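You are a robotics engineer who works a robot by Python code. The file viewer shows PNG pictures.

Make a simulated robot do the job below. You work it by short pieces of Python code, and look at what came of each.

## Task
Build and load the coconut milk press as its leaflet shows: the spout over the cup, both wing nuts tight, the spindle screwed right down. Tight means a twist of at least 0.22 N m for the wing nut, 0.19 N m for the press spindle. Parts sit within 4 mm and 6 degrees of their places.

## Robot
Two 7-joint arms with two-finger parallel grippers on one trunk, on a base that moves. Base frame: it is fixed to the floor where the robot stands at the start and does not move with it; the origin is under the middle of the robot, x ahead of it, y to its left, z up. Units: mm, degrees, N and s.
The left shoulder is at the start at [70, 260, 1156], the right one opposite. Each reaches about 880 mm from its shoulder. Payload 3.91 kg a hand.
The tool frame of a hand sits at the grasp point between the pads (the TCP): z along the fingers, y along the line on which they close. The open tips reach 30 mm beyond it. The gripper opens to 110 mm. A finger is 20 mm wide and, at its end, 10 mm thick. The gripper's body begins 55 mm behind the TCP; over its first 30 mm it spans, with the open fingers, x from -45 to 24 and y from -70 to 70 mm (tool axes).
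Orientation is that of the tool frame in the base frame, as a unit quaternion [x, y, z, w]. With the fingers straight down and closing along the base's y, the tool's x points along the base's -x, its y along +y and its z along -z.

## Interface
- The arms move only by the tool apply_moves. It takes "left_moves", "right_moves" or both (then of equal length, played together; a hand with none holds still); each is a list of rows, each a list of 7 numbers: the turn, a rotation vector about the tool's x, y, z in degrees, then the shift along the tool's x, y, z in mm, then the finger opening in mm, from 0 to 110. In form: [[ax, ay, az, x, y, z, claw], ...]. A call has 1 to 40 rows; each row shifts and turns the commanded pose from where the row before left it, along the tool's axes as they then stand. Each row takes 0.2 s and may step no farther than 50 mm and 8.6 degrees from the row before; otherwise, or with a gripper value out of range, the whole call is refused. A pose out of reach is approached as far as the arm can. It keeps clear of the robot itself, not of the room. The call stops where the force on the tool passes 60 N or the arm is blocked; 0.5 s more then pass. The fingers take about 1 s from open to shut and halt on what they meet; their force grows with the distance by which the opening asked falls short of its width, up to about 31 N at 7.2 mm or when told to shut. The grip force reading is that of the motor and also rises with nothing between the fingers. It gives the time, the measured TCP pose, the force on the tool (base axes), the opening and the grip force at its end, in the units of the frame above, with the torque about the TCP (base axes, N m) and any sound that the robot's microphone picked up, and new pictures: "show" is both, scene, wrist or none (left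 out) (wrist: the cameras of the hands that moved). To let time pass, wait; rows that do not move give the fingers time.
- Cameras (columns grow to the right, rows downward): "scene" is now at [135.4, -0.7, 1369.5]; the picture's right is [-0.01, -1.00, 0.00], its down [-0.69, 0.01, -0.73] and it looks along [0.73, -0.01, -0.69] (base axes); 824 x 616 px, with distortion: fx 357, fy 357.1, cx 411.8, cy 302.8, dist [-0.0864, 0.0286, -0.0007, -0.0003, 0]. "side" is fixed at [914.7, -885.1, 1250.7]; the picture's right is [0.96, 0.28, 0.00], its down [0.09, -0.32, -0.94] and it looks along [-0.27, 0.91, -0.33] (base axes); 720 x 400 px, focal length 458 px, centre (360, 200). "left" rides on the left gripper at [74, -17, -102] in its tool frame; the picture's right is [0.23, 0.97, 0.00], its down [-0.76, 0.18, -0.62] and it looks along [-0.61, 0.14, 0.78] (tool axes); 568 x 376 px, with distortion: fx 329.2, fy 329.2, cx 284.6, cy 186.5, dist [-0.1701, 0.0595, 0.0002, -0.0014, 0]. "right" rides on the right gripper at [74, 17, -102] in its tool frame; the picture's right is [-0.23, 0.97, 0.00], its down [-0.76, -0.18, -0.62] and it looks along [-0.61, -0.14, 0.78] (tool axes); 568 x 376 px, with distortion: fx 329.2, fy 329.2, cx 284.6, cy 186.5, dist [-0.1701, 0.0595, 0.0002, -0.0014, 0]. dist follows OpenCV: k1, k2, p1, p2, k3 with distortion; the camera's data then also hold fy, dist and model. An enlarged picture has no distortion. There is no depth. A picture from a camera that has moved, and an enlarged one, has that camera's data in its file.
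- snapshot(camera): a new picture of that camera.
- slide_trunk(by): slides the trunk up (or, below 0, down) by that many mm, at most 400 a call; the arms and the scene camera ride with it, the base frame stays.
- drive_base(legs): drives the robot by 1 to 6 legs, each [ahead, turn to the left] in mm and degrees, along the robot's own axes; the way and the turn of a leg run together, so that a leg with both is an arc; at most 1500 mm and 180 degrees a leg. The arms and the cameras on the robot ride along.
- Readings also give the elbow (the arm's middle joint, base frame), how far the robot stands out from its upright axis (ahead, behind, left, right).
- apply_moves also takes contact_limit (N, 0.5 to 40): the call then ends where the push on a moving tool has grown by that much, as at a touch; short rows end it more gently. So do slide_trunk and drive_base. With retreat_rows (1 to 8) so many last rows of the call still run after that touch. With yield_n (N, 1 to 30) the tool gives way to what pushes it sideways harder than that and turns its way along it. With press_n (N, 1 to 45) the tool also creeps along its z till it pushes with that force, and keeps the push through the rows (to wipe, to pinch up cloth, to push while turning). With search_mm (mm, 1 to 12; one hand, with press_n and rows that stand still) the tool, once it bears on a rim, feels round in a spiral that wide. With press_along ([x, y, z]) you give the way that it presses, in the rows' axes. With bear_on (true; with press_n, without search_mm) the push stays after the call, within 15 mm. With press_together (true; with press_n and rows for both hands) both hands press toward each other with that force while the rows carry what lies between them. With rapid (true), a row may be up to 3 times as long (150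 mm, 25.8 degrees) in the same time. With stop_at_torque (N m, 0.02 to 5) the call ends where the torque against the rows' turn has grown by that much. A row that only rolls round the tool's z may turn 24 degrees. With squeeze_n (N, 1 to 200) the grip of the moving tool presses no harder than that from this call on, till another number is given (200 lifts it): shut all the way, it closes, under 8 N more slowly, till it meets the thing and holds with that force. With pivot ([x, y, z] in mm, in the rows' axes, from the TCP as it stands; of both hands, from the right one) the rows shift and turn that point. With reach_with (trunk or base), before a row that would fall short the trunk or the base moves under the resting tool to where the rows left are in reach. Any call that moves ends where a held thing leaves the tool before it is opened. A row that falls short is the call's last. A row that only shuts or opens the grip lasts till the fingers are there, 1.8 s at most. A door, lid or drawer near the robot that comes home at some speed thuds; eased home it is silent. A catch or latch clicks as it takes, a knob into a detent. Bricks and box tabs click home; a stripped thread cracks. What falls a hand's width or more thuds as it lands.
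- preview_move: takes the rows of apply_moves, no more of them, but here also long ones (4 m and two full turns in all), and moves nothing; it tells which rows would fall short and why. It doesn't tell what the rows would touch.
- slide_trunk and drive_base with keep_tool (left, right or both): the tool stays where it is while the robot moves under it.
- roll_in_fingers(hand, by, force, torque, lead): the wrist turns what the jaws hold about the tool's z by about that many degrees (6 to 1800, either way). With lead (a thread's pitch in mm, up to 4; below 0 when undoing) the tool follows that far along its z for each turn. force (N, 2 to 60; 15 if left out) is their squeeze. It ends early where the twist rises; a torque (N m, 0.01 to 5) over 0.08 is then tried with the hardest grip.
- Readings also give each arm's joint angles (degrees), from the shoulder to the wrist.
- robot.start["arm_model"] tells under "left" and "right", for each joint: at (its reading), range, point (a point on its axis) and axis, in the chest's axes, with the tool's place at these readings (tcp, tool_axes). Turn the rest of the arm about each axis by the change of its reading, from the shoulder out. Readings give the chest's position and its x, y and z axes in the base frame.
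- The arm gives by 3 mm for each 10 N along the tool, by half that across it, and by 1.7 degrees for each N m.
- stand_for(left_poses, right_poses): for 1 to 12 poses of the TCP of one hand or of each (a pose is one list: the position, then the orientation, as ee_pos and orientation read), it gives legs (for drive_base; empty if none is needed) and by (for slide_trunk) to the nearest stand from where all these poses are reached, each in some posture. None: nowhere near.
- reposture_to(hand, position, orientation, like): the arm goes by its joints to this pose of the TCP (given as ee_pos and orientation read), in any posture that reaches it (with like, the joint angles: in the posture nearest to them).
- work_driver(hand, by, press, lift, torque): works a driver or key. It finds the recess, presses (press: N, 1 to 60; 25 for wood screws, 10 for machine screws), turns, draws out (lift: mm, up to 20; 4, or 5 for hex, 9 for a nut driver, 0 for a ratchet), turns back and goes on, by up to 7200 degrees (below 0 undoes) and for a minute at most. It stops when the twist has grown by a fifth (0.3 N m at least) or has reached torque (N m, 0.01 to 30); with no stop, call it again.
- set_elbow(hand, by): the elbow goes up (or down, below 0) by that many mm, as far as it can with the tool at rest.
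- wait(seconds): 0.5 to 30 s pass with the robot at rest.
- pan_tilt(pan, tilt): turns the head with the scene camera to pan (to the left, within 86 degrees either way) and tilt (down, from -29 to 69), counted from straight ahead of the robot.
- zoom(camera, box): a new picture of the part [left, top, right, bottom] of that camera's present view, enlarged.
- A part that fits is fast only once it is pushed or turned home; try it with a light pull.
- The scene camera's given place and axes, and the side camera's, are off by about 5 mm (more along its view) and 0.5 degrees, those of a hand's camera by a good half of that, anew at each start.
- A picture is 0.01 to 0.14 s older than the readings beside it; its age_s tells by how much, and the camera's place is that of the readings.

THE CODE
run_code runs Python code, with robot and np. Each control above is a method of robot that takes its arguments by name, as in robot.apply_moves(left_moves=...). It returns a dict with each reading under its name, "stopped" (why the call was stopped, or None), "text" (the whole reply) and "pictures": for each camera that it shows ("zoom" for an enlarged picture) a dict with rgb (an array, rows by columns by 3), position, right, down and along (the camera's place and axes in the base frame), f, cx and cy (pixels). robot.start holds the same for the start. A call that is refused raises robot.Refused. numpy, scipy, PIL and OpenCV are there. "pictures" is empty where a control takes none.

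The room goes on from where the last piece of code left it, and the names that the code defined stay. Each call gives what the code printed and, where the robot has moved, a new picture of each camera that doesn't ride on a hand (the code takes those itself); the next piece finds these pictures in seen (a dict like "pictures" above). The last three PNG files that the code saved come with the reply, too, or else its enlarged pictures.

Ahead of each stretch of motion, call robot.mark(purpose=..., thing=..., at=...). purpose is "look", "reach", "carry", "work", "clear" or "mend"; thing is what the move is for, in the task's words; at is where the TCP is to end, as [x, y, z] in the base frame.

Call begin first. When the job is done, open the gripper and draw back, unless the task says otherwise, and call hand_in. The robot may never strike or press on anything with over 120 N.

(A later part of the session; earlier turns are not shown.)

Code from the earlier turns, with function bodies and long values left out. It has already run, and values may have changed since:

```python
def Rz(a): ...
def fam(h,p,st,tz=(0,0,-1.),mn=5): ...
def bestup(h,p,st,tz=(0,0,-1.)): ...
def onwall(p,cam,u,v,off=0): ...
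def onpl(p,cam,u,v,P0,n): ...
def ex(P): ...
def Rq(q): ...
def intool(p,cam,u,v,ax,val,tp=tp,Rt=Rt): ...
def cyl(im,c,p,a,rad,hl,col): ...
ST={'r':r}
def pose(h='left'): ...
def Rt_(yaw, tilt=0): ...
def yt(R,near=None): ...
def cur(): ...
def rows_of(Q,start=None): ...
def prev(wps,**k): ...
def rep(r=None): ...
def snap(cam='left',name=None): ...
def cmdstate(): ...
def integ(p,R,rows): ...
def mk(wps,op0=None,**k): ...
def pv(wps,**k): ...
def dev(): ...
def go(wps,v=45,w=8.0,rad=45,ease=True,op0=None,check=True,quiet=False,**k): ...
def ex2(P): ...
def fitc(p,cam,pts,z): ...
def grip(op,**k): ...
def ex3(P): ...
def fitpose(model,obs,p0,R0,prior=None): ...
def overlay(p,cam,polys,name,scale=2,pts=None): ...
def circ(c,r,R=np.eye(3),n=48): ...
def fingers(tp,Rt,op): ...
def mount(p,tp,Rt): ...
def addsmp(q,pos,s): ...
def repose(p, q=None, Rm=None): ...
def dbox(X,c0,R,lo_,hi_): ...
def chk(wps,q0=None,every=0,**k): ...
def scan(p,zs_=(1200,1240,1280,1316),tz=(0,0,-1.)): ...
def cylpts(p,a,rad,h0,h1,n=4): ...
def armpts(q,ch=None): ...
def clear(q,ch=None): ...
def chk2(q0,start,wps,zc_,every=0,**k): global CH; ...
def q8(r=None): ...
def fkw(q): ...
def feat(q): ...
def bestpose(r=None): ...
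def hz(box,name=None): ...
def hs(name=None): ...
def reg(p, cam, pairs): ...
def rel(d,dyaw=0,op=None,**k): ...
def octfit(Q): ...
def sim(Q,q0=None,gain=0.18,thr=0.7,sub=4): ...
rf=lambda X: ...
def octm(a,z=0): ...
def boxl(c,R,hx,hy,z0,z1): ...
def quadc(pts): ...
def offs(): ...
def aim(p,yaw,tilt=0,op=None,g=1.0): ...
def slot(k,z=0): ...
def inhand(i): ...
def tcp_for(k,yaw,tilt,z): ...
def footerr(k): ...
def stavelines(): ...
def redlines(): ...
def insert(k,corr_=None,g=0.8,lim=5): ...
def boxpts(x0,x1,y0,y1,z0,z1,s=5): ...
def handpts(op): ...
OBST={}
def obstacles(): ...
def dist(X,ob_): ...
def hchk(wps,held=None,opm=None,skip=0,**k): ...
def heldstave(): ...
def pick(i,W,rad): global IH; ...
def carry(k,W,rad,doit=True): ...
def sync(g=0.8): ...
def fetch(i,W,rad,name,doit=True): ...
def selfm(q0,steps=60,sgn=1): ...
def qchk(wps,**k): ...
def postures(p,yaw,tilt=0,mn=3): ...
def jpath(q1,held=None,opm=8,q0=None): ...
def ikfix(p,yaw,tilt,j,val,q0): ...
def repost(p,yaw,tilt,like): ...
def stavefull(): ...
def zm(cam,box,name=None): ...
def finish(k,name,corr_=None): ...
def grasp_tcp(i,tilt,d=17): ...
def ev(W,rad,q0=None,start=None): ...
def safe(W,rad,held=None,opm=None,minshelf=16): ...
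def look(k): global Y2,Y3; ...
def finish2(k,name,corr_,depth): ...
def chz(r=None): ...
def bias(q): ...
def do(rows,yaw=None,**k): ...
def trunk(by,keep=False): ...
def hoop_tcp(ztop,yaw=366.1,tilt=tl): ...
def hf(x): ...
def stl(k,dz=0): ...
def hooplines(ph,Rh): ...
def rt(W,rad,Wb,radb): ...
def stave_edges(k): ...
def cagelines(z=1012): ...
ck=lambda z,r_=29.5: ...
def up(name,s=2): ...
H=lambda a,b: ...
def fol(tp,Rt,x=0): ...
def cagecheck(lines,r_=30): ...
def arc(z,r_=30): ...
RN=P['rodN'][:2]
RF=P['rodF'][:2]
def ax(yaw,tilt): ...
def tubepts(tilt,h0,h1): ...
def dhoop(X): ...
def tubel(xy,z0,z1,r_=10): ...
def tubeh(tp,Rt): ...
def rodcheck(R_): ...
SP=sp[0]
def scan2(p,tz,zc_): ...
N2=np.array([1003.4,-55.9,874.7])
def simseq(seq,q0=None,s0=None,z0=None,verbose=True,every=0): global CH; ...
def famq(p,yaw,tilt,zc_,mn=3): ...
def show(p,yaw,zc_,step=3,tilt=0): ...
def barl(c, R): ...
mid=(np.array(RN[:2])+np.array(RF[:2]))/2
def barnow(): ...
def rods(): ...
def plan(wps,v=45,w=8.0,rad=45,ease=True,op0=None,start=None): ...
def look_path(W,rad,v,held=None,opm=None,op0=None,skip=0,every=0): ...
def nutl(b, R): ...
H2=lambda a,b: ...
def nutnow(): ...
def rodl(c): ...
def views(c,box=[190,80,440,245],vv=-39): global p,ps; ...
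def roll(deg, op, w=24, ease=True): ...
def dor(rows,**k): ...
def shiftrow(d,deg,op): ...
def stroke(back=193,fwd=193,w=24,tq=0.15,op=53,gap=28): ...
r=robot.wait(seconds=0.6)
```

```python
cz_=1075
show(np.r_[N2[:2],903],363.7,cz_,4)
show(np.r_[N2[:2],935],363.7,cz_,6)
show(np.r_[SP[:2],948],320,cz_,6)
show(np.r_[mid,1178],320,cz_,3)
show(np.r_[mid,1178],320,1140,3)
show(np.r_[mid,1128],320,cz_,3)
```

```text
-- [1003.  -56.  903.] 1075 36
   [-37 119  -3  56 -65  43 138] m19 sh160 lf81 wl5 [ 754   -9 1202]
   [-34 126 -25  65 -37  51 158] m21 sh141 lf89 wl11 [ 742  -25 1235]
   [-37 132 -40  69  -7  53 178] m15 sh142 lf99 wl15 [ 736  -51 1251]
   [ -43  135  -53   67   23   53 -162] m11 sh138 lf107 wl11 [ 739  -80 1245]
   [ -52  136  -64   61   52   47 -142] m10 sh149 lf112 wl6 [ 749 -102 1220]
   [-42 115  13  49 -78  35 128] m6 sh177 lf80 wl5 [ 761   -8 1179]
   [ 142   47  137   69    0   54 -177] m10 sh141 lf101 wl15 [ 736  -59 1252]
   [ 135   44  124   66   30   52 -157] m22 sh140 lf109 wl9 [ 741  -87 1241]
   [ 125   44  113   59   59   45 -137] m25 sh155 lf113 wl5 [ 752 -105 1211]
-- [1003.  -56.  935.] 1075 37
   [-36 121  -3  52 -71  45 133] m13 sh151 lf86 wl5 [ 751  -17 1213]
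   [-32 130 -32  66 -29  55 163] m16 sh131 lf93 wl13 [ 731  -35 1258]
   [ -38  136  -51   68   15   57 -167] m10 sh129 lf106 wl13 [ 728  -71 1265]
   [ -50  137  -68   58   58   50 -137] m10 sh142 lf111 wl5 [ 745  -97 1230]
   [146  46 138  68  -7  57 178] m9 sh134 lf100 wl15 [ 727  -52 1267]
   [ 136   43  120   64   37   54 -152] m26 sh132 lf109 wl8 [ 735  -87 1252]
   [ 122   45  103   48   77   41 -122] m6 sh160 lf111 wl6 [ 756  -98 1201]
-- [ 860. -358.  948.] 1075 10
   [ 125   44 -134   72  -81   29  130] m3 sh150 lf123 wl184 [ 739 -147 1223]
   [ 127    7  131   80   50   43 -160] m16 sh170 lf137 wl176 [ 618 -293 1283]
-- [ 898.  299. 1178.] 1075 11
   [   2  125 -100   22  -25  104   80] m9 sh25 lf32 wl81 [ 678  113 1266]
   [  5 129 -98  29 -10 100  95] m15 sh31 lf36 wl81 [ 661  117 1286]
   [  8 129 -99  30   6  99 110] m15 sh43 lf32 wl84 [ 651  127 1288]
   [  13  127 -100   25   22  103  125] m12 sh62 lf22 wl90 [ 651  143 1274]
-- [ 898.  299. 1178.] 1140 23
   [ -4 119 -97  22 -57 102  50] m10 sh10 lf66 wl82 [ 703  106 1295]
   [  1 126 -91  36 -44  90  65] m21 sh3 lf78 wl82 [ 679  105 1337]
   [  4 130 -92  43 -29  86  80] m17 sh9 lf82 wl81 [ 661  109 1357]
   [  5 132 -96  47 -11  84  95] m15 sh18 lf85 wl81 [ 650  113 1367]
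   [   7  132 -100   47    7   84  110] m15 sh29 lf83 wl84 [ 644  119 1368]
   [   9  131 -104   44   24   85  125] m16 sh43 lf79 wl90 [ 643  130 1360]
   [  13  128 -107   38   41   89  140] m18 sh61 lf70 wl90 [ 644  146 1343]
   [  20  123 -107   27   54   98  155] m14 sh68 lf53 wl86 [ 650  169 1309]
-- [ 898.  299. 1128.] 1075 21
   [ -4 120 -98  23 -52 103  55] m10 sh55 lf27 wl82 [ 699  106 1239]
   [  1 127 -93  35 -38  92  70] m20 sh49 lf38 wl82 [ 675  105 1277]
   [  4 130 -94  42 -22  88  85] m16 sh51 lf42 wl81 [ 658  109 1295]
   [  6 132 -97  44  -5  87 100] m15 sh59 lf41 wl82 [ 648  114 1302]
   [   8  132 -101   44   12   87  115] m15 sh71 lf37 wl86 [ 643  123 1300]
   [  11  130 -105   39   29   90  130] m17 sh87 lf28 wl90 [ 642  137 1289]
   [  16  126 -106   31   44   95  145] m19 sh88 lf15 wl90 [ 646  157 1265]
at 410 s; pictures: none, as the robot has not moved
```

```python
show(np.r_[N2[:2]+[-5,0],900],363.7,1075,4,tilt=-8)
for pp in ([740,-40,1200],[720,20,1200],[760,-40,1190]):
    show(np.array(pp,float),340,1318,4,tilt=-8)
```

```text
-- [998. -56. 900.] 1075 29
   [-22 113  -3  69 -67  23 143] m17 sh161 lf55 wl35 [ 743   42 1201]
   [-25 126 -29  76 -34  36 163] m20 sh128 lf81 wl35 [ 728   -3 1256]
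   [ -34  136  -46   79    0   39 -177] m11 sh128 lf103 wl35 [ 723  -60 1275]
   [ -47  142  -62   77   33   36 -157] m5 sh130 lf117 wl35 [ 729 -118 1256]
   [-24 109   8  66 -75  17 138] m8 sh180 lf48 wl35 [ 748   49 1180]
   [ 143   42  130   79    8   39 -172] m16 sh126 lf107 wl35 [ 723  -75 1273]
   [ 129   37  114   75   42   34 -152] m32 sh135 lf120 wl35 [ 732 -131 1245]
   [ 112   36   94   66   75   18 -132] m9 sh186 lf127 wl35 [ 749 -168 1179]
-- [ 740.  -40. 1200.] 1318 0
-- [ 720.   20. 1200.] 1318 0
-- [ 760.  -40. 1190.] 1318 0
at 410 s; pictures: none, as the robot has not moved
```

```python
import time
t0=time.time()
s=cmdstate(); print(s)
res,qL,sL,z=simseq([('go',[rel([0,0,24],0,40)],1)])
out=[]
for pp in [(880,-40,945),(930,-50,945),(960,-56,940),(850,0,980),(900,-20,1000)]:
    for yw in (300,):
        F=famq(np.array(pp,float),yw,-8,1318.)
        if not len(F): print(pp,'none'); continue
        F=F[(F[:,1]>85)&(F[:,2]<20)]; F=F[np.argsort(F[:,4])][::4]
        for f in F:
            if f[8]<15: continue
            res,q2,s2,z2=simseq([('trunk',-218,True)],q0=f[:7],s0=[*pp,yw,-8,50],z0=1318.,verbose=False)
            jp,tr=jpath(f[:7],opm=50,q0=qL)
            print(pp,np.round(f[:7]).astype(int),'sh%d'%f[8],{k:res[0][k] for k in ('err','shelf','leaf','marg','end')},jp)
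print(time.time()-t0)
```

```text
[ 889.59  383.05 1117.5    22.     -0.     28.  ]
go {'n': 1, 'err': 0.0, 'shelf': 73, 'leaf': 180, 'wall': 91, 'low': 1251, 'marg': 2, 'end': [38, 110, -144, 33, 42, 69, -165], 'z': 1319}
(880, -40, 945) [ 126  102 -139   91  -69   -6   80] sh124 {'err': 0.1, 'shelf': 133, 'leaf': 0, 'marg': 0, 'end': [39, 108, -37, 98, -83, 15, 89]} {'hoop': 0, 'knob': 0, 'rack': 2, 'traytop': 0, 'tubeF': 0, 'tubeN': 0, 'bar': 0, 'bnut': 0, 'nutF': 0, 'st0': 0, 'st1': 0, 'st2': 0, 'st3': 0, 'st4': 0, 'st5': 0, 'st6': 0, 'st7': 0, 'rodN': 0, 'rodF': 0, 'tray': 0, 'block': 0, 'hwall': 21, 'low': -39}
(880, -40, 945) [-17 106 -38  96 -25   9 100] sh17 {'err': 0.0, 'shelf': 21, 'leaf': 71, 'marg': 14, 'end': [2, 132, -47, 105, -29, 30, 105]} {'hoop': 20, 'knob': 16, 'rack': 49, 'traytop': 51, 'tubeF': 25, 'tubeN': 5, 'bar': 0, 'bnut': 0, 'nutF': 0, 'st0': 34, 'st1': 45, 'st2': 51, 'st5': 53, 'st6': 32, 'st7': 29, 'rodN': 0, 'rodF': 0, 'block': 48, 'hwall': -24, 'low': 32, 'shelf': 17, 'bracket': 57, 'wall': 43}
(930, -50, 945) [  96   91 -121   79  -57    6   80] sh69 {'err': 0.1, 'shelf': 83, 'leaf': 15, 'marg': 0, 'end': [15, 107, -20, 84, -79, 19, 82]} {'hoop': 0, 'knob': 0, 'rack': 1, 'traytop': 2, 'tubeF': 0, 'tubeN': 0, 'bar': 0, 'bnut': 0, 'nutF': 0, 'st0': 0, 'st1': 0, 'st2': 2, 'st3': 19, 'st4': 26, 'st5': 10, 'st6': 0, 'st7': 0, 'rodN': 0, 'rodF': 0, 'tray': 0, 'block': 0, 'hwall': -10, 'low': -16, 'wall': 58}
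(960, -56, 940) [ 62  86 -86  69 -59   9  75] sh75 {'err': 0.1, 'shelf': 85, 'leaf': 36, 'marg': 0, 'end': [-2, 110, -12, 76, -73, 24, 79]} {'hoop': 0, 'knob': 9, 'rack': 8, 'traytop': 22, 'tubeF': 13, 'tubeN': 9, 'bar': 0, 'bnut': 0, 'nutF': 0, 'st0': 0, 'st1': 6, 'st2': 25, 'st3': 43, 'st5': 47, 'st6': 27, 'st7': 0, 'rodN': 8, 'rodF': 0, 'tray': 31, 'block': 13, 'hwall': -43, 'low': 3, 'wall': 23}
(850, 0, 980) [ 113  110 -117   99  -78   -7   80] sh132 {'err': 0.1, 'shelf': 130, 'leaf': 8, 'marg': 0, 'end': [40, 119, -42, 105, -77, 22, 89]} {'hoop': 0, 'knob': 0, 'rack': 25, 'traytop': 12, 'tubeF': 0, 'tubeN': 0, 'bar': 0, 'bnut': 0, 'nutF': 0, 'st0': 0, 'st1': 0, 'st2': 0, 'st3': 1, 'st4': 0, 'st5': 0, 'st6': 0, 'st7': 0, 'rodN': 0, 'rodF': 0, 'tray': 0, 'block': 0, 'hwall': 26, 'low': -6}
(850, 0, 980) [ -4 114 -58 105 -18   9 100] sh30 {'err': 0.0, 'shelf': 34, 'leaf': 73, 'marg': 8, 'end': [10, 138, -55, 109, -29, 32, 101]} {'hoop': 8, 'knob': 5, 'tubeF': 21, 'tubeN': 0, 'bar': 0, 'bnut': 0, 'nutF': 0, 'st0': 21, 'st1': 45, 'st2': 47, 'st3': 50, 'st4': 52, 'st5': 35, 'st6': 21, 'st7': 18, 'rodN': 0, 'rodF': 0, 'tray': 48, 'block': 51, 'hwall': 2, 'shelf': 28}
(850, 0, 980) [-55 132 -59 104  37   6 120] sh15 {'err': 0.1, 'shelf': 19, 'leaf': 103, 'marg': 0, 'end': [-8, 147, -67, 110, 3, 34, 111]} {'tubeF': 54, 'tubeN': 42, 'bar': 22, 'bnut': 39, 'nutF': 11, 'rodN': 28, 'rodF': 16, 'hwall': -1, 'shelf': 0, 'bracket': 0}
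(900, -20, 1000) [ 84 100 -97  90 -69   3  80] sh73 {'err': 0.1, 'shelf': 83, 'leaf': 30, 'marg': 0, 'end': [21, 119, -30, 92, -74, 28, 84]} {'hoop': 0, 'knob': 0, 'rack': 36, 'traytop': 39, 'tubeF': 2, 'tubeN': 0, 'bar': 0, 'bnut': 0, 'nutF': 0, 'st0': 0, 'st1': 1, 'st2': 7, 'st3': 27, 'st4': 37, 'st5': 13, 'st6': 0, 'st7': 0, 'rodN': 0, 'rodF': 0, 'tray': 2, 'block': 0, 'hwall': -4, 'low': 20}
(900, -20, 1000) [-10 113 -46  96 -23  17 100] sh16 {'err': 0.0, 'shelf': 19, 'leaf': 75, 'marg': 11, 'end': [4, 135, -46, 97, -34, 39, 100]} {'hoop': 36, 'knob': 24, 'tubeF': 29, 'tubeN': 19, 'bar': 0, 'bnut': 0, 'nutF': 0, 'st0': 48, 'st1': 56, 'st5': 59, 'st6': 44, 'st7': 42, 'rodN': 4, 'rodF': 0, 'hwall': -19, 'shelf': 12, 'bracket': 48, 'wall': 48}
5.838132381439209
at 410 s; pictures: none, as the robot has not moved
```

```python
s=cmdstate(); s[5]=53
hov=[N2[0]-10,N2[1],932,363.7,-8,53]
def tryM(A,radA,VA,B,radB,VB,by=-218):
    res,q,s_,z=simseq([('go',A,radA,dict(v=VA)),('trunk',by,True),('go',B,radB,dict(v=VB))],s0=s,verbose=False)
    return [(r_['n'],r_['err'],r_['shelf'],r_['leaf'],r_['wall'],r_['marg'],r_['end']) for r_ in res]
L=[*(s[:3]+[0,0,26]),50,0,53]
for M in [(850,290,1135),(860,230,1135),(830,300,1110)]:
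    A=[L,[*M,185,0,53]]; B=[[880,130,1110,250,0,53],[960,-20,990,340,-8,53],hov]
    print(M); [print('   ',x) for x in tryM(A,[10],[8,12,10],B,[60,50],[15,30,30,10])]
for M in [(900,0,960),(930,-30,960),(900,50,1000),(940,20,980)]:
  for ym in (200,280):
    A=[L,[795,320,1125,100,0,53],[790,130,990,(100+ym)/2+10,0,53],[*M,ym,-8 if ym>250 else 0,53]]; B=[[N2[0]-14,N2[1]+3,950,355,-8,53],hov]
    print(M,ym); [print('   ',x) for x in tryM(A,[10,50,70],[8,14,35,40,12],B,[15],[12,16,8])]
```

```text
(850, 290, 1135)
    (21, 0.0, 20, 178, 91, 2, [20, 127, -98, 79, -19, 46, -44])
    (15, 0.0, 19, 73, 129, 6, [8, 141, -93, 64, -22, 75, -49])
    (25, 0.1, 23, 53, 41, 4, [-19, 116, -11, 72, -62, 26, 147])
(860, 230, 1135)
    (21, 0.0, 0, 178, 91, 2, [11, 129, -89, 86, -16, 42, -36])
    (15, 0.0, 0, 86, 124, 2, [4, 145, -86, 73, -21, 71, -41])
    (24, 0.1, 18, 53, 41, 2, [-19, 116, -11, 72, -62, 26, 147])
(830, 300, 1110)
    (21, 0.0, 42, 178, 91, 2, [24, 127, -103, 81, -18, 42, -45])
    (15, 0.0, 43, 73, 148, 5, [11, 142, -96, 70, -20, 70, -49])
    (25, 0.1, 28, 53, 41, 3, [-19, 116, -11, 72, -62, 26, 147])
(900, 0, 960) 200
    (25, 0.1, 20, 179, 91, 2, [-12, 103, -35, 88, -43, 15, -9])
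    (15, 0.0, 23, 64, 108, 19, [2, 128, -41, 94, -49, 36, -8])
    (21, 0.0, 112, 53, 41, 19, [-19, 115, -8, 71, -64, 25, 146])
(900, 0, 960) 280
    (33, 0.1, 31, 179, 91, 2, [16, 102, -59, 88, -39, 16, 67])
    (15, 0.0, 36, 42, 109, 23, [15, 123, -44, 93, -54, 34, 68])
    (11, 0.1, 120, 40, 41, 20, [-19, 116, -9, 72, -63, 26, 146])
(930, -30, 960) 200
    (27, 0.2, 18, 178, 80, 2, [-36, 102, -7, 79, -49, 17, -12])
    (15, 0.0, 24, 64, 79, 22, [-5, 122, -26, 84, -61, 35, -14])
    (21, 0.0, 110, 57, 41, 17, [-19, 115, -7, 71, -65, 24, 145])
(930, -30, 960) 280
    (34, 0.1, 29, 161, 80, 2, [12, 94, -43, 78, -53, 14, 60])
    (15, 0.0, 49, 43, 80, 20, [7, 118, -30, 84, -63, 33, 64])
    (11, 0.0, 122, 43, 41, 19, [-19, 115, -8, 72, -64, 25, 146])
(900, 50, 1000) 200
    (24, 0.1, 15, 178, 91, 2, [-7, 112, -52, 90, -31, 22, -8])
    (15, 0.0, 18, 76, 103, 12, [2, 135, -52, 91, -41, 44, -12])
    (21, 0.0, 95, 54, 41, 13, [-19, 115, -8, 72, -64, 25, 146])
(900, 50, 1000) 280
    (33, 0.1, 30, 178, 91, 2, [18, 109, -68, 89, -34, 23, 66])
    (15, 0.0, 36, 53, 104, 16, [15, 130, -52, 90, -48, 43, 63])
    (13, 0.1, 109, 47, 41, 18, [-19, 116, -10, 72, -62, 26, 147])
(940, 20, 980) 200
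    (26, 0.1, 16, 178, 65, 2, [-21, 105, -29, 77, -42, 24, -14])
    (15, 0.0, 20, 70, 64, 19, [-5, 127, -40, 81, -50, 44, -16])
    (21, 0.0, 107, 56, 41, 18, [-19, 115, -7, 71, -65, 25, 145])
(940, 20, 980) 280
    (33, 0.1, 30, 177, 66, 2, [12, 100, -52, 76, -46, 23, 59])
    (15, 0.0, 35, 48, 65, 24, [8, 122, -39, 79, -59, 41, 58])
    (11, 0.0, 121, 45, 41, 19, [-19, 115, -9, 72, -64, 25, 146])
at 410 s; pictures: none, as the robot has not moved
```

```python
for M,B1 in [((825,300,1112),(865,130,1085)),((825,300,1120),(880,130,1105)),((825,300,1112),(855,140,1075))]:
    A=[L,[M[0]+20,M[1]+40,1140,110,0,53],[*M,185,0,53]]; radA=[10,30]; VA=[8,12,12,8]
    B=[[*B1,255,-3,53],[955,-15,985,340,-8,53],hov]; radB=[60,50]; VB=[12,30,30,9]
    print(M,B1); [print('   ',x) for x in tryM(A,radA,VA,B,radB,VB)]
    hchk(A,rad=radA,v=VA,op0=53,skip=18)
    Q=plan(B,rad=radB,v=VB,start=np.array(A[-1],float)); o=obstacles(); bb={}
    for q_ in Q:
        X=handpts(53)@Rt_(q_[3],q_[4]).T+q_[:3]
        for n,v_ in o.items(): bb[n]=min(bb.get(n,999),dist(X,v_))
        bb['wall']=min(bb.get('wall',999),(1057-X[:,0]-0.086*X[:,1]).min())
    print('   B:',{n:round(float(x)) for n,x in bb.items() if x<40})
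```

```text
(825, 300, 1112) (865, 130, 1085)
    (21, 0.0, 44, 178, 91, 2, [22, 128, -104, 83, -15, 42, -44])
    (15, 0.0, 45, 76, 153, 4, [10, 143, -97, 72, -16, 69, -46])
    (25, 0.1, 42, 48, 41, 2, [-19, 116, -11, 72, -62, 27, 147])
   hand: {'bar': 23.0, 'nutF': 6.0, 'rodF': 16.9}
   B: {'rack': 24, 'traytop': 38, 'tubeN': 30, 'bar': 16, 'rodN': 30, 'wall': 32}
(825, 300, 1120) (880, 130, 1105)
    (21, 0.0, 42, 178, 91, 2, [21, 128, -103, 83, -15, 42, -44])
    (15, 0.0, 43, 76, 153, 3, [10, 143, -97, 71, -16, 71, -46])
    (26, 0.1, 31, 50, 41, 2, [-19, 116, -11, 72, -62, 27, 147])
   hand: {'nutF': 7.1, 'rodF': 17.0}
   B: {'rack': 24, 'traytop': 38, 'tubeN': 32, 'bar': 10, 'rodN': 25, 'wall': 32}
(825, 300, 1112) (855, 140, 1075)
    (21, 0.0, 44, 178, 91, 2, [22, 128, -104, 83, -15, 42, -44])
    (15, 0.0, 45, 76, 153, 4, [10, 143, -97, 72, -16, 69, -46])
    (25, 0.1, 44, 47, 41, 2, [-19, 116, -11, 72, -61, 27, 147])
   hand: {'bar': 23.0, 'nutF': 6.0, 'rodF': 16.9}
   B: {'rack': 24, 'traytop': 38, 'tubeN': 30, 'bar': 16, 'rodN': 32, 'wall': 32}
at 410 s; pictures: none, as the robot has not moved
```

```python
M=(825,300,1112)
A=[L,[M[0]+20,M[1]+40,1140,110,0,53],[*M,185,0,53]]; radA=[10,30]; VA=[8,12,12,8]
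robot.mark(purpose='clear',thing='wing nut',at=[float(x) for x in M])
grip(53)
r=go(A,v=VA,rad=radA)
print({k:int(x) for k,x in clear(r['left_joint angles']).items()})
res,q,s_,z=simseq([('trunk',-218,True)])
if not r['stopped'] and res[0]['shelf']>25 and res[0]['leaf']>45 and res[0]['err']<2:
    robot.mark(purpose='reach',thing='second wing nut',at=[float(N2[0]),float(N2[1]),900.])
    trunk(-218,True)
    print({k:int(x) for k,x in clear(ST['r']['left_joint angles']).items()})
```

```text
stop: None | tcp [ 888.   381.2 1118.2] yaw 22.01 tilt 0.25 roll -0.07 open 53.2 grip 0.1 F [-0.7, 0.1, -0.4] M [-0.02, 0.01, 0.0]
   q [39.9, 108.8, -147.2, 33.5, 40.8, 66.4, -166.3] elbow [671.1, 196.5, 1382.9] chest z 1318.9 t 410.9
   >> left joints allow a turn about the tool's z of: [0.0, -360.0]
stop: None | tcp [ 822.3  300.8 1113.3] yaw 185.16 tilt -0.01 roll 0.11 open 53.2 grip 0.0 F [-0.1, 0.3, 0.5] M [0.0, 0.0, -0.04]
   q [20.2, 127.6, -104.5, 83.1, -11.3, 41.6, -41.7] elbow [635.8, 167.7, 1512.9] chest z 1318.9 t 415.5
   >> left joints allow a turn about the tool's z of: [180.0, -250.0]
   meas-cmd [-2.7  0.8  1.3] [-0.11, -0.0, 0.16] right [156.8, -519.7, 1364.3]
{'shelf': 45, 'bracket': 78, 'leaflet': 213, 'wall': 155}
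trunk {'n': 15, 'err': 0.0, 'shelf': 45, 'leaf': 76, 'wall': 153, 'low': 1065, 'marg': 4, 'end': [9, 143, -99, 72, -11, 70, -43], 'z': 1101}
stop: None | tcp [ 822.6  301.1 1113.5] yaw 184.81 tilt 0.00 roll 0.00 open 53.2 grip 0.1 F [-0.3, 0.5, -0.3] M [0.0, -0.03, -0.02]
   q [9.6, 143.2, -98.5, 71.9, -12.8, 69.9, -44.2] elbow [588.5, 108.0, 1379.8] chest z 1098.2 t 419.4
1098.512388808449 1146.7 [156.6, -519.9, 1146.9] [ 822.92  300.69 1113.76]
{'shelf': 58, 'bracket': 78, 'leaflet': 75, 'wall': 155}
at 419 s; pictures: scene, side
```

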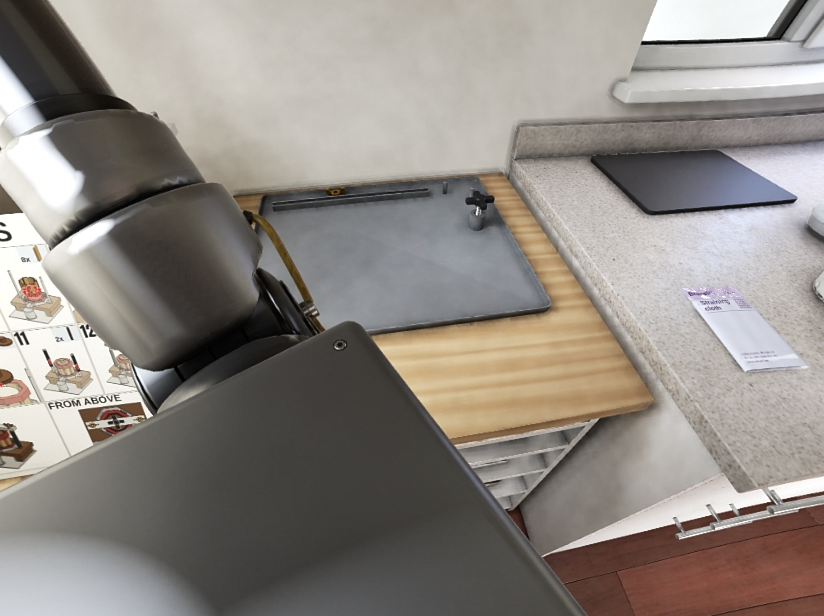

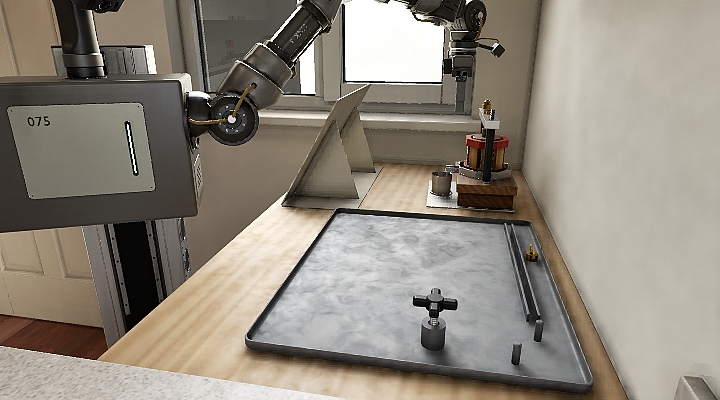

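```python
ps=zm('side',[531-27,253-15,531+27,253+15]); overlay(ps,'side',nutl(np.r_[N2[:2],863],Rz(93.7)),'b.png',2)
pc=zm('scene',[336-24,191-18,336+24,191+18]); overlay(pc,'scene',nutl(np.r_[N2[:2],863],Rz(93.7)),'c.png',1)
print(OBST['rack'])
for B1 in [(855,140,1075),(845,130,1060),(850,120,1050)]:
    B=[[*B1,255,-3,53],[955,-15,985,340,-8,53],hov]; radB=[60,50]; VB=[12,30,30,9]
    look_path(B,radB,VB)
```

```text
('box', array([983, -90, 869]), array([[ 1.  , -0.09,  0.  ],
       [ 0.09,  1.  ,  0.  ],
       [ 0.  ,  0.  ,  1.  ]]), array([ -14, -200,   -6]), array([ 14, 200,   8]))
go {'n': 25, 'err': 0.1, 'shelf': 45, 'leaf': 47, 'wall': 41, 'low': 1034, 'marg': 1, 'end': [-19, 117, -11, 72, -61, 27, 147], 'z': 1099}
   hand: {'rack': 23.9, 'bar': 16.8}
25 rows: every row is in reach
go {'n': 26, 'err': 0.1, 'shelf': 47, 'leaf': 46, 'wall': 41, 'low': 1034, 'marg': 1, 'end': [-19, 117, -11, 72, -61, 27, 147], 'z': 1099}
   hand: {'rack': 23.9, 'bar': 23.9}
26 rows: every row is in reach
go {'n': 26, 'err': 0.1, 'shelf': 49, 'leaf': 46, 'wall': 41, 'low': 1034, 'marg': 1, 'end': [-19, 117, -11, 72, -61, 27, 147], 'z': 1099}
   hand: {'rack': 23.9, 'bar': 23.3}
26 rows: every row is in reach
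at 419 s; pictures: scene, side, b.png, c.png
```

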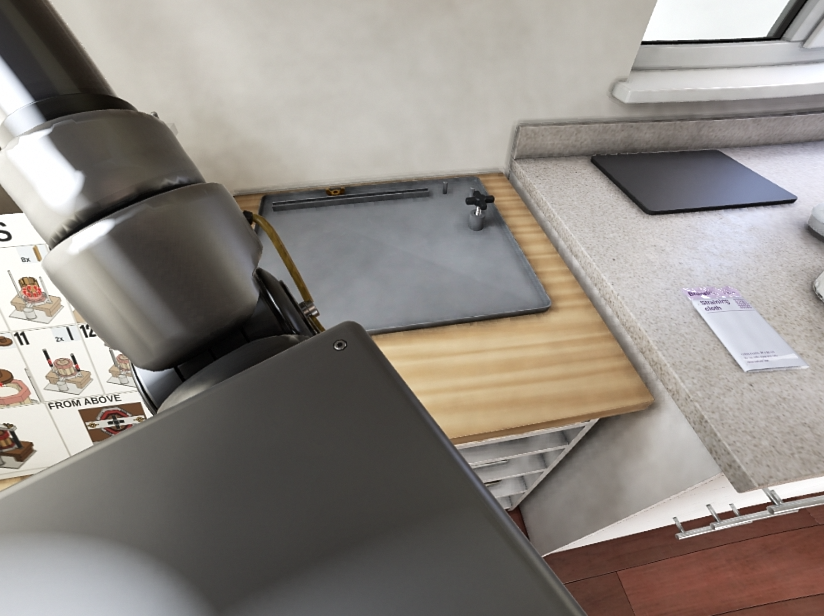

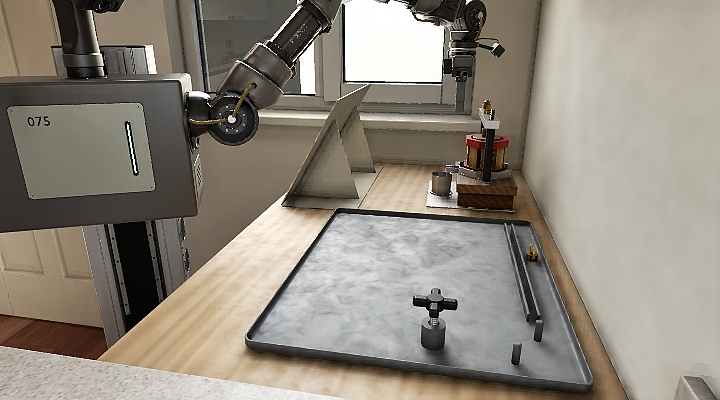

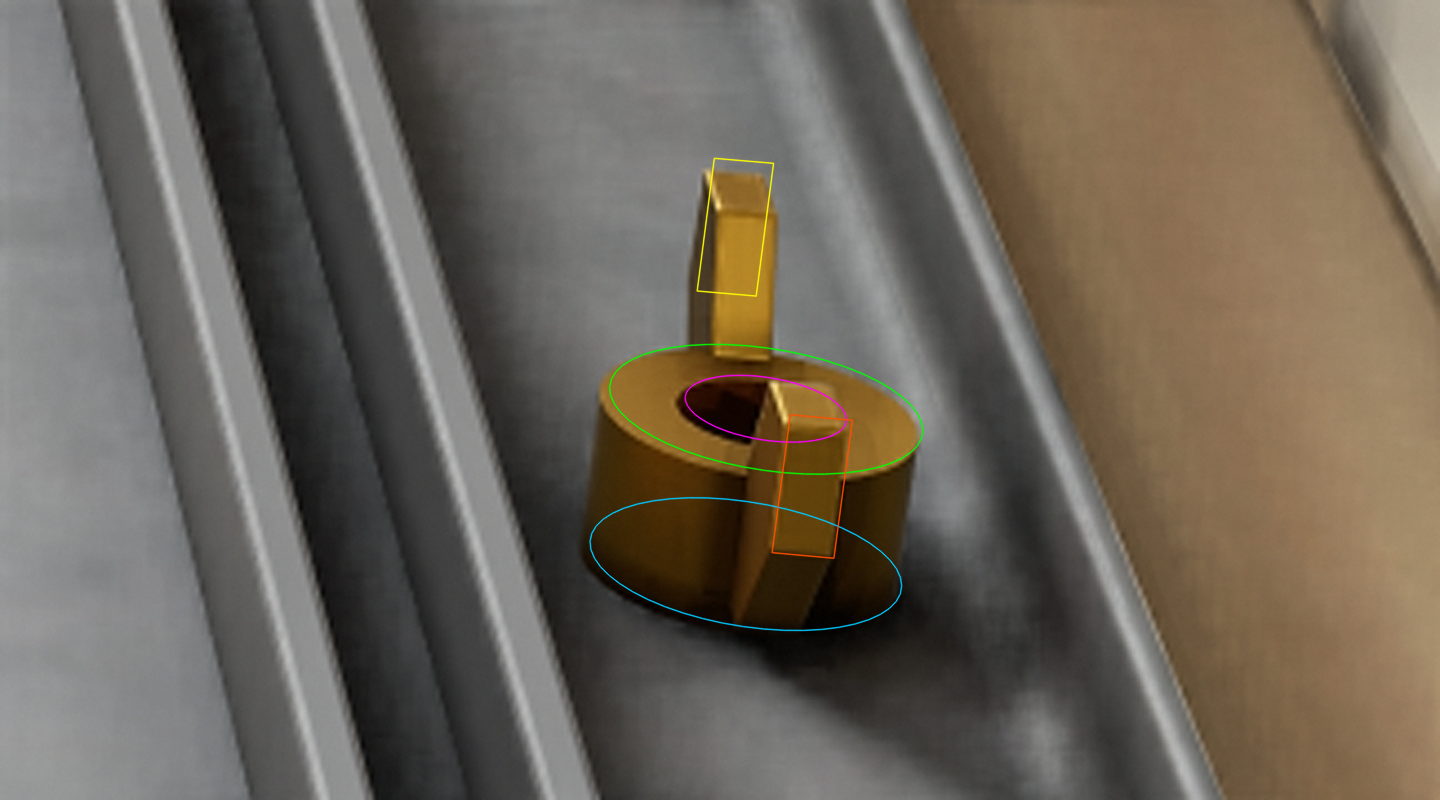

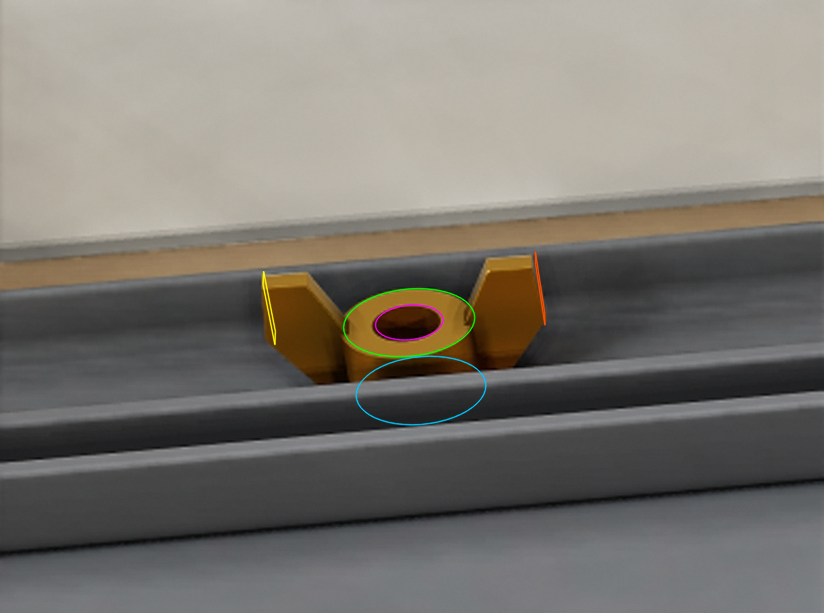

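```python
R2=Rt_(363.7,-8); g2=np.r_[N2[:2],874.5]-R2[:,2]*24.5; print(g2)
hov=[g2[0],g2[1],g2[2]+30,363.7,-8,53]
B=[[845,130,1060,255,-3,53],[960,-20,985,340,-8,53],[g2[0]-1,g2[1]+1,g2[2]+45,360,-8,53],hov]; radB=[60,50,10]; VB=[12,30,30,14,8]
look_path(B,radB,VB)
r=go(B,v=VB,rad=radB)
tp,Rt=bestpose(); print(tp,{k:int(x) for k,x in clear(r['left_joint angles']).items()})
p=hz([190,40,440,205]); p['rgb']=np.clip((p['rgb']/255.)**0.7*255,0,255).astype(np.uint8)
overlay(p,'left',nutl(np.r_[N2[:2],863],Rz(93.7))+fingers(g2,R2,53),'a.png',2)
ps=zm('side',[531-45,253-35,531+45,253+15]); overlay(ps,'side',nutl(np.r_[N2[:2],863],Rz(93.7))+fingers(tp,Rt,53),'b.png',2)
```

```text
[1000.    -56.12  898.76]
go {'n': 26, 'err': 0.1, 'shelf': 47, 'leaf': 47, 'wall': 34, 'low': 1031, 'marg': 1, 'end': [-22, 117, -10, 70, -61, 28, 147], 'z': 1099}
   hand: {'rack': 20.7, 'bar': 23.9}
26 rows: every row is in reach
stop: None | tcp [1000.8  -57.8  927.5] yaw 363.77 tilt -8.14 roll -0.27 open 53.2 grip 0.1 F [0.0, -0.7, 0.2] M [-0.01, 0.02, 0.02]
   q [-21.8, 116.6, -9.8, 70.2, -60.3, 27.7, 147.0] elbow [736.6, 32.8, 1240.3] chest z 1098.5 t 425.0
   >> left joints allow a turn about the tool's z of: [360.0, -30.0]
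   meas-cmd [ 0.8  -1.68 -1.26] [-0.26, -0.16, 0.07] right [156.6, -520.0, 1146.6]
[1000.74  -57.72  927.84] {'shelf': 126, 'bracket': 201, 'leaflet': 68, 'wall': 34}
at 425 s; pictures: scene, side, a.png, b.png
```

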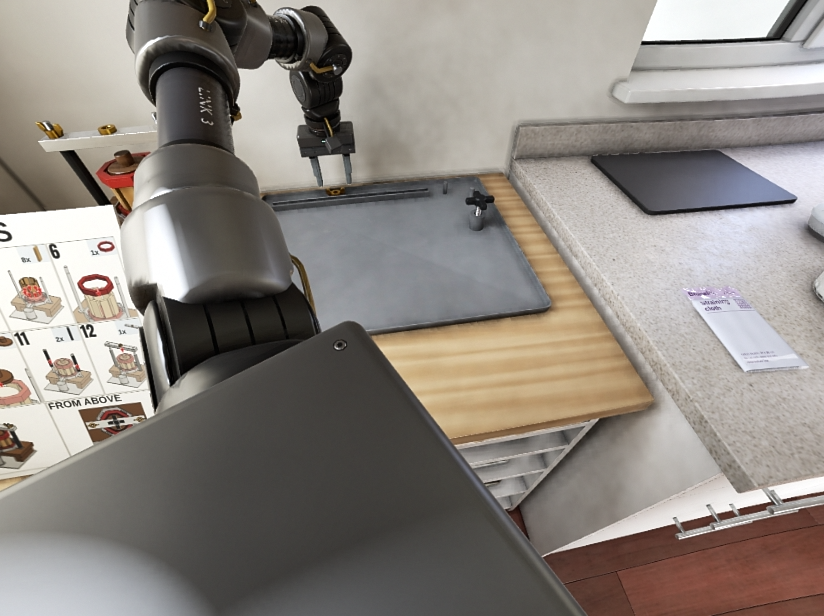

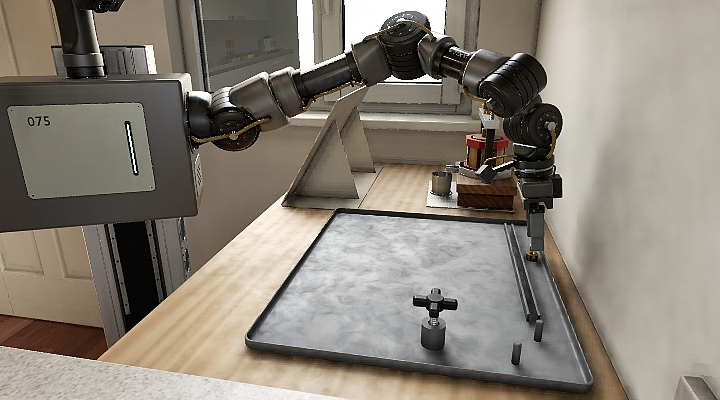

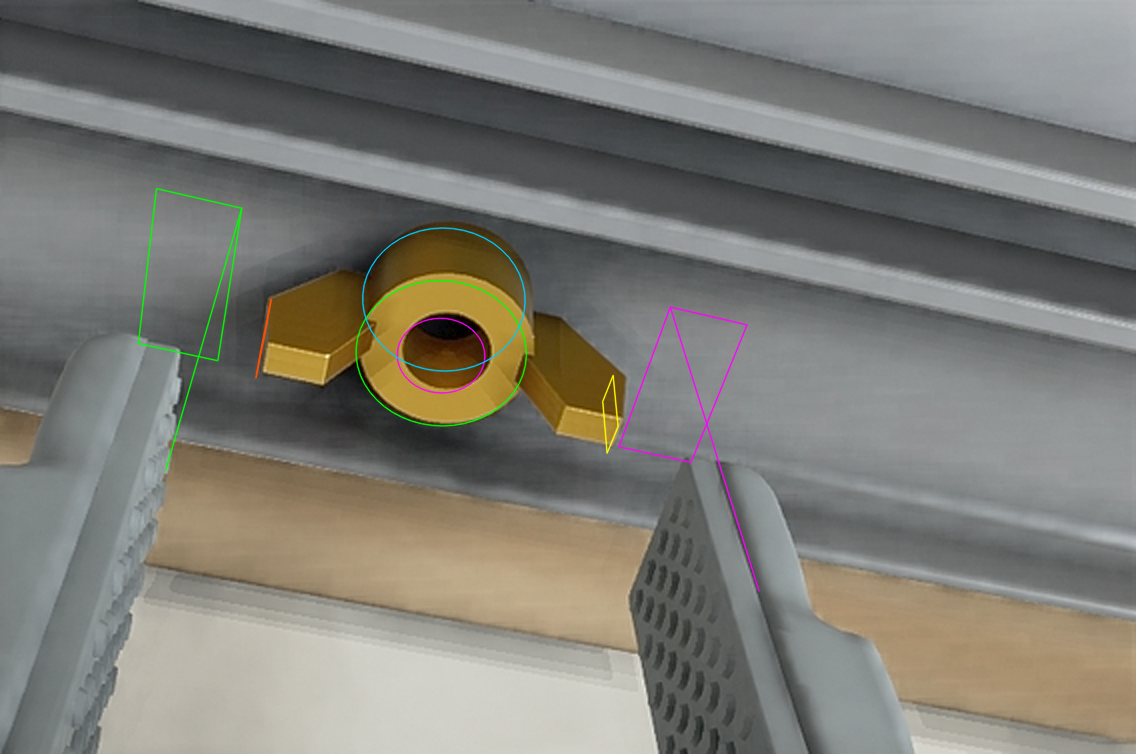

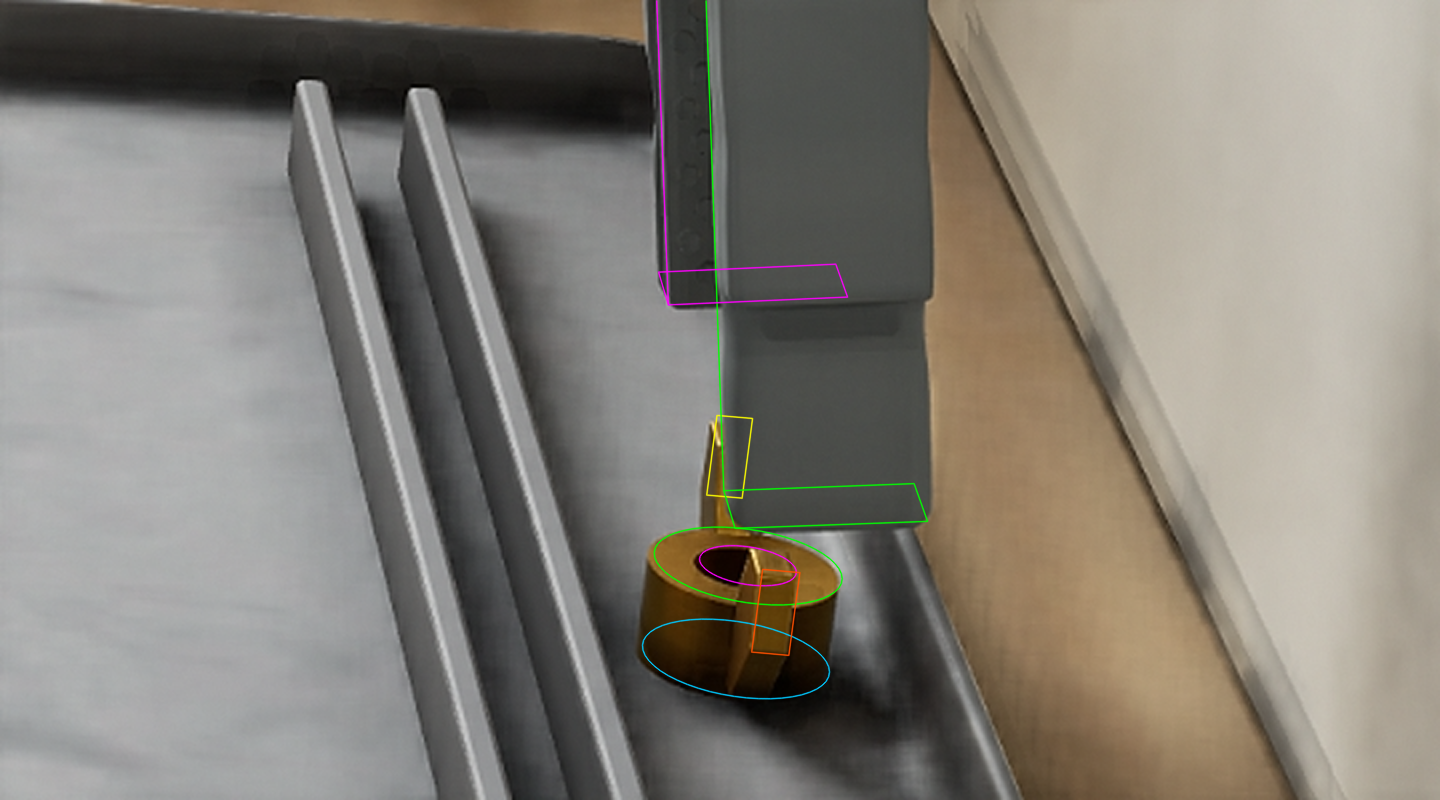

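```python
N2=np.array([1002.8,-55.5,875.]); g2=np.r_[N2[:2],874.5]-R2[:,2]*24.5
a_=aim(g2,363.7,-8,50,g=0.9)
W=[[a_[0],a_[1],cmdstate()[2]-9,363.7,-8,53],a_]
r=go(W,v=[6,5,4],rad=3,contact_limit=3)
tp,Rt=bestpose(); print(tp,g2)
if not r['stopped'] and np.linalg.norm((tp-g2)[:2])<2:
    r=grip(0,squeeze_n=200)
tp,Rt=bestpose(); print(tp)
p=hz([190,80,440,245]); p['rgb']=np.clip((p['rgb']/255.)**0.7*255,0,255).astype(np.uint8)
overlay(p,'left',nutl(np.r_[N2[:2],863],Rz(93.7))+fingers(tp,Rt,r['left_opening']),'a.png',2); p2ref=p
```

```text
stop: None | tcp [997.8 -56.3 898.8] yaw 363.77 tilt -7.80 roll -0.26 open 50.5 grip 0.0 F [-0.1, 0.0, -0.7] M [0.02, 0.0, 0.0]
   q [-24.0, 114.2, -8.7, 70.9, -58.5, 25.4, 147.9] elbow [742.7, 36.2, 1225.8] chest z 1098.4 t 426.9
   >> left joints allow a turn about the tool's z of: [360.0, -30.0]
   meas-cmd [-1.02 -1.7  -0.66] [-0.27, 0.19, 0.07] right [156.7, -520.2, 1146.4]
[998.7  -56.36 899.12] [999.4  -55.72 898.76]
stop: None | tcp [998.1 -56.2 899.2] yaw 363.77 tilt -7.79 roll -0.37 open 42.2 grip 31.0 F [-0.4, -0.3, 1.0] M [-0.01, 0.03, -0.03]
   q [-24.2, 114.2, -8.6, 70.7, -58.5, 25.6, 147.8] elbow [742.7, 36.2, 1225.8] chest z 1098.5 t 427.9
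   >> left joints allow a turn about the tool's z of: [360.0, -30.0]
[998.9  -56.28 898.93]
at 428 s; pictures: scene, side, a.png
```

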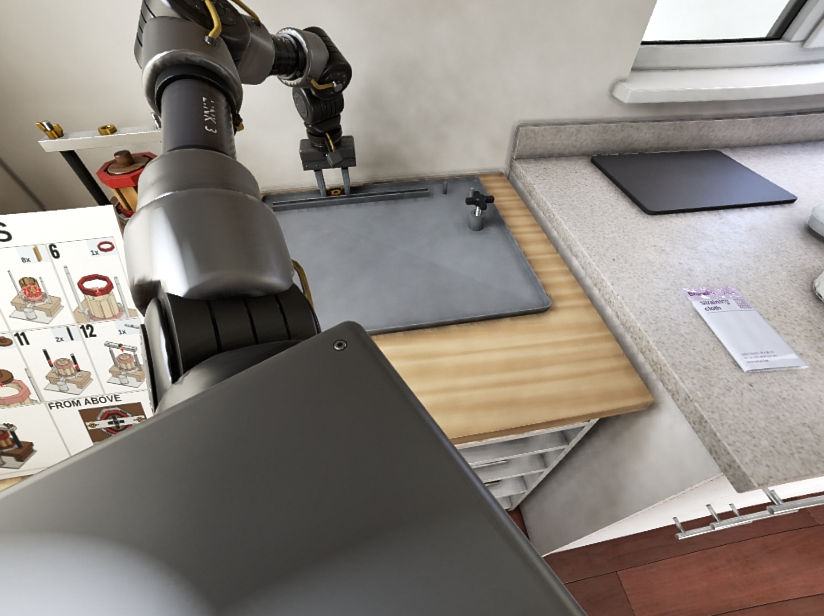

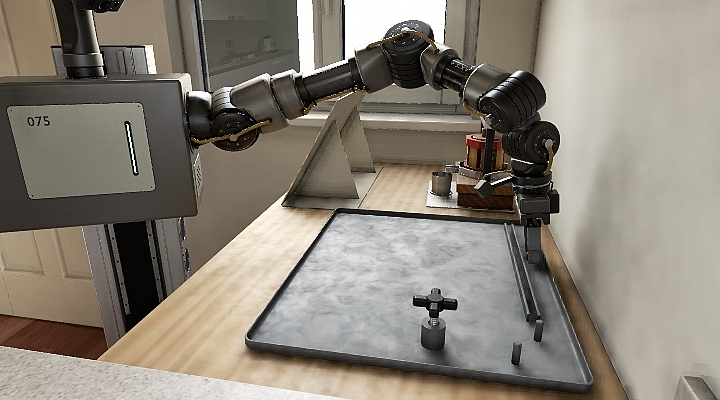

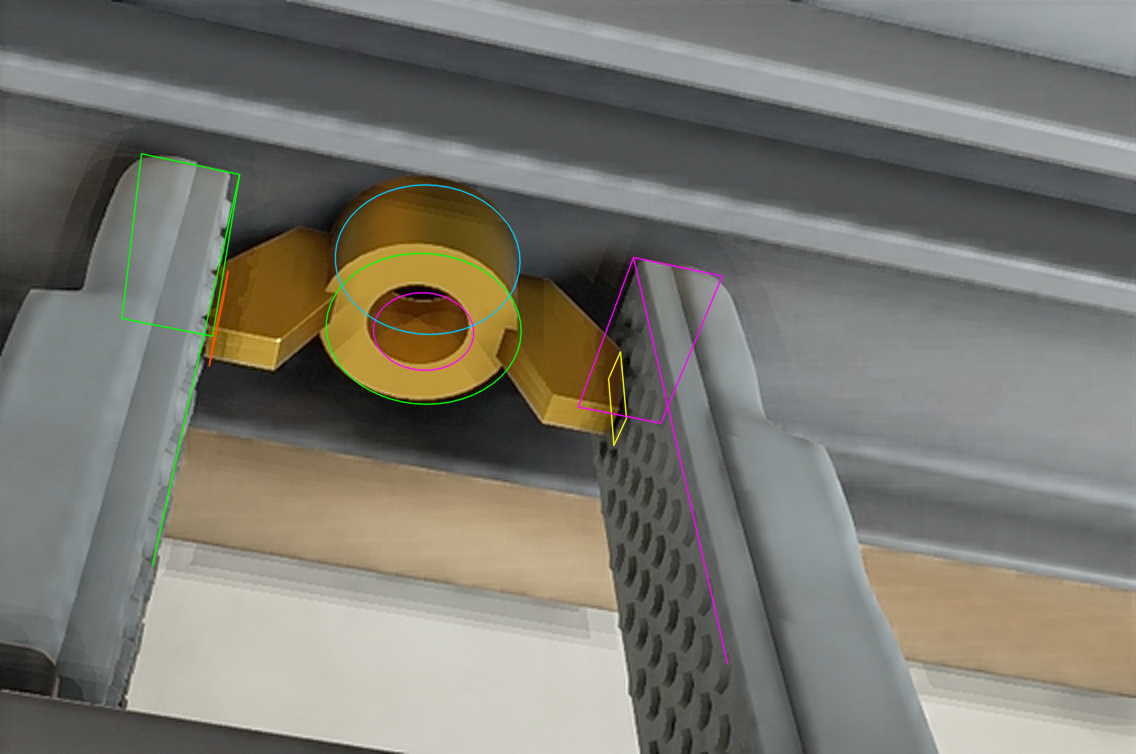

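```python
tp,Rt=bestpose()
bn=np.array([N2[0]-0.6,N2[1]-0.6,863.]); NH=Rt.T@(bn-tp); RNH=Rt.T@Rz(93.7); print(NH)
def nutnow():
    tp,Rt=bestpose(); return tp+Rt@NH, Rt@RNH
heldn=cylpts(NH,RNH[:,2],10.3,0,12)
s=cmdstate()
for yw in (276.2,320,366.2):
    Rp=Rt_(yw,-7.8); pl=np.r_[RN[0]-1,RN[1],1109]-Rp@NH
    W=[[*(s[:3]+[-1,0,32]),363.7,-8,0],[945,60,1060,(yw+363.7)/2,-8,0],[pl[0]+2,pl[1]-50,pl[2]+4,yw,-7.8,0],[*pl,yw,-7.8,0]]
    rad=[12,60,25]; V=[9,18,38,20,8]
    print(yw,pl); q,s_=look_path(W,rad,V,held=heldn,opm=42.4,skip=3)
    c=np.r_[RN[:2],1118.]
    simseq([('go',[[*c,yw+55,0,53]],1),('go',[[*c,133,0,53]],1),('go',[[*c,326,0,53]],1),('go',[[*c,133,0,53]],1)],q0=q,s0=s_)
```

```text
[ 1.65  0.14 36.15]
276.2 [ 905.28  217.64 1145.04]
go {'n': 19, 'err': 0.1, 'shelf': 4, 'leaf': 56, 'wall': 35, 'low': 1012, 'marg': 8, 'end': [2, 134, -78, 52, -41, 85, 34], 'z': 1099}
   hand: {'rack': 0.0, 'traytop': 10.3, 'rodN': 20.2, 'held-rack': 0.0, 'held-traytop': 5.2, 'held-rodN': 8.8}
19 rows: every row is in reach
go {'n': 9, 'err': 0.0, 'shelf': 7, 'leaf': 67, 'wall': 80, 'low': 1057, 'marg': 12, 'end': [-1, 131, -68, 49, -68, 73, 69], 'z': 1099}
go {'n': 27, 'err': 0.0, 'shelf': 26, 'leaf': 67, 'wall': 79, 'low': 1058, 'marg': 7, 'end': [-3, 139, -92, 65, 13, 74, -66], 'z': 1099}
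go {'n': 26, 'err': 0.0, 'shelf': 26, 'leaf': 66, 'wall': 79, 'low': 1057, 'marg': 7, 'end': [-2, 131, -67, 48, -70, 74, 62], 'z': 1099}
go {'n': 26, 'err': 0.0, 'shelf': 26, 'leaf': 67, 'wall': 79, 'low': 1057, 'marg': 7, 'end': [-2, 139, -91, 65, 9, 74, -69], 'z': 1099}
320 [ 903.18  216.4  1145.04]
go {'n': 19, 'err': 0.1, 'shelf': 0, 'leaf': 56, 'wall': 35, 'low': 1012, 'marg': 8, 'end': [8, 136, -70, 55, -57, 72, 68], 'z': 1099}
   hand: {'rack': 0.0, 'traytop': 10.1, 'rodN': 15.0, 'held-rack': 0.0, 'held-traytop': 5.1, 'held-rodN': 8.9}
19 rows: every row is in reach
go {'n': 9, 'err': 0.0, 'shelf': 0, 'leaf': 65, 'wall': 80, 'low': 1057, 'marg': 11, 'end': [-2, 131, -67, 48, -70, 74, 111], 'z': 1099}
go {'n': 32, 'err': 0.0, 'shelf': 26, 'leaf': 67, 'wall': 79, 'low': 1057, 'marg': 7, 'end': [-4, 137, -98, 62, 33, 73, -51], 'z': 1099}
go {'n': 26, 'err': 0.0, 'shelf': 27, 'leaf': 71, 'wall': 79, 'low': 1059, 'marg': 7, 'end': [0, 134, -71, 56, -54, 73, 76], 'z': 1099}
go {'n': 26, 'err': 0.0, 'shelf': 27, 'leaf': 71, 'wall': 79, 'low': 1059, 'marg': 7, 'end': [-3, 138, -96, 63, 26, 73, -57], 'z': 1099}
366.2 [ 902.54  213.91 1145.04]
go {'n': 19, 'err': 0.1, 'shelf': 0, 'leaf': 56, 'wall': 35, 'low': 1012, 'marg': 7, 'end': [10, 138, -64, 60, -63, 61, 114], 'z': 1099}
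   hand: {'rack': 0.0, 'traytop': 10.1, 'rodN': 15.6, 'held-rack': 0.0, 'held-traytop': 5.0, 'held-rodN': 8.9}
19 rows: every row is in reach
go {'n': 9, 'err': 0.0, 'shelf': 1, 'leaf': 65, 'wall': 80, 'low': 1056, 'marg': 9, 'end': [-3, 130, -67, 46, -73, 74, 154], 'z': 1099}
go {'n': 38, 'err': 0.0, 'shelf': 26, 'leaf': 66, 'wall': 79, 'low': 1057, 'marg': 7, 'end': [-4, 135, -102, 58, 48, 73, -39], 'z': 1099}
go {'n': 26, 'err': 0.0, 'shelf': 29, 'leaf': 74, 'wall': 79, 'low': 1060, 'marg': 7, 'end': [1, 137, -77, 62, -34, 73, 92], 'z': 1099}
go {'n': 26, 'err': 0.0, 'shelf': 29, 'leaf': 72, 'wall': 79, 'low': 1059, 'marg': 7, 'end': [-4, 134, -103, 56, 53, 73, -35], 'z': 1099}
at 428 s; pictures: scene, side
```

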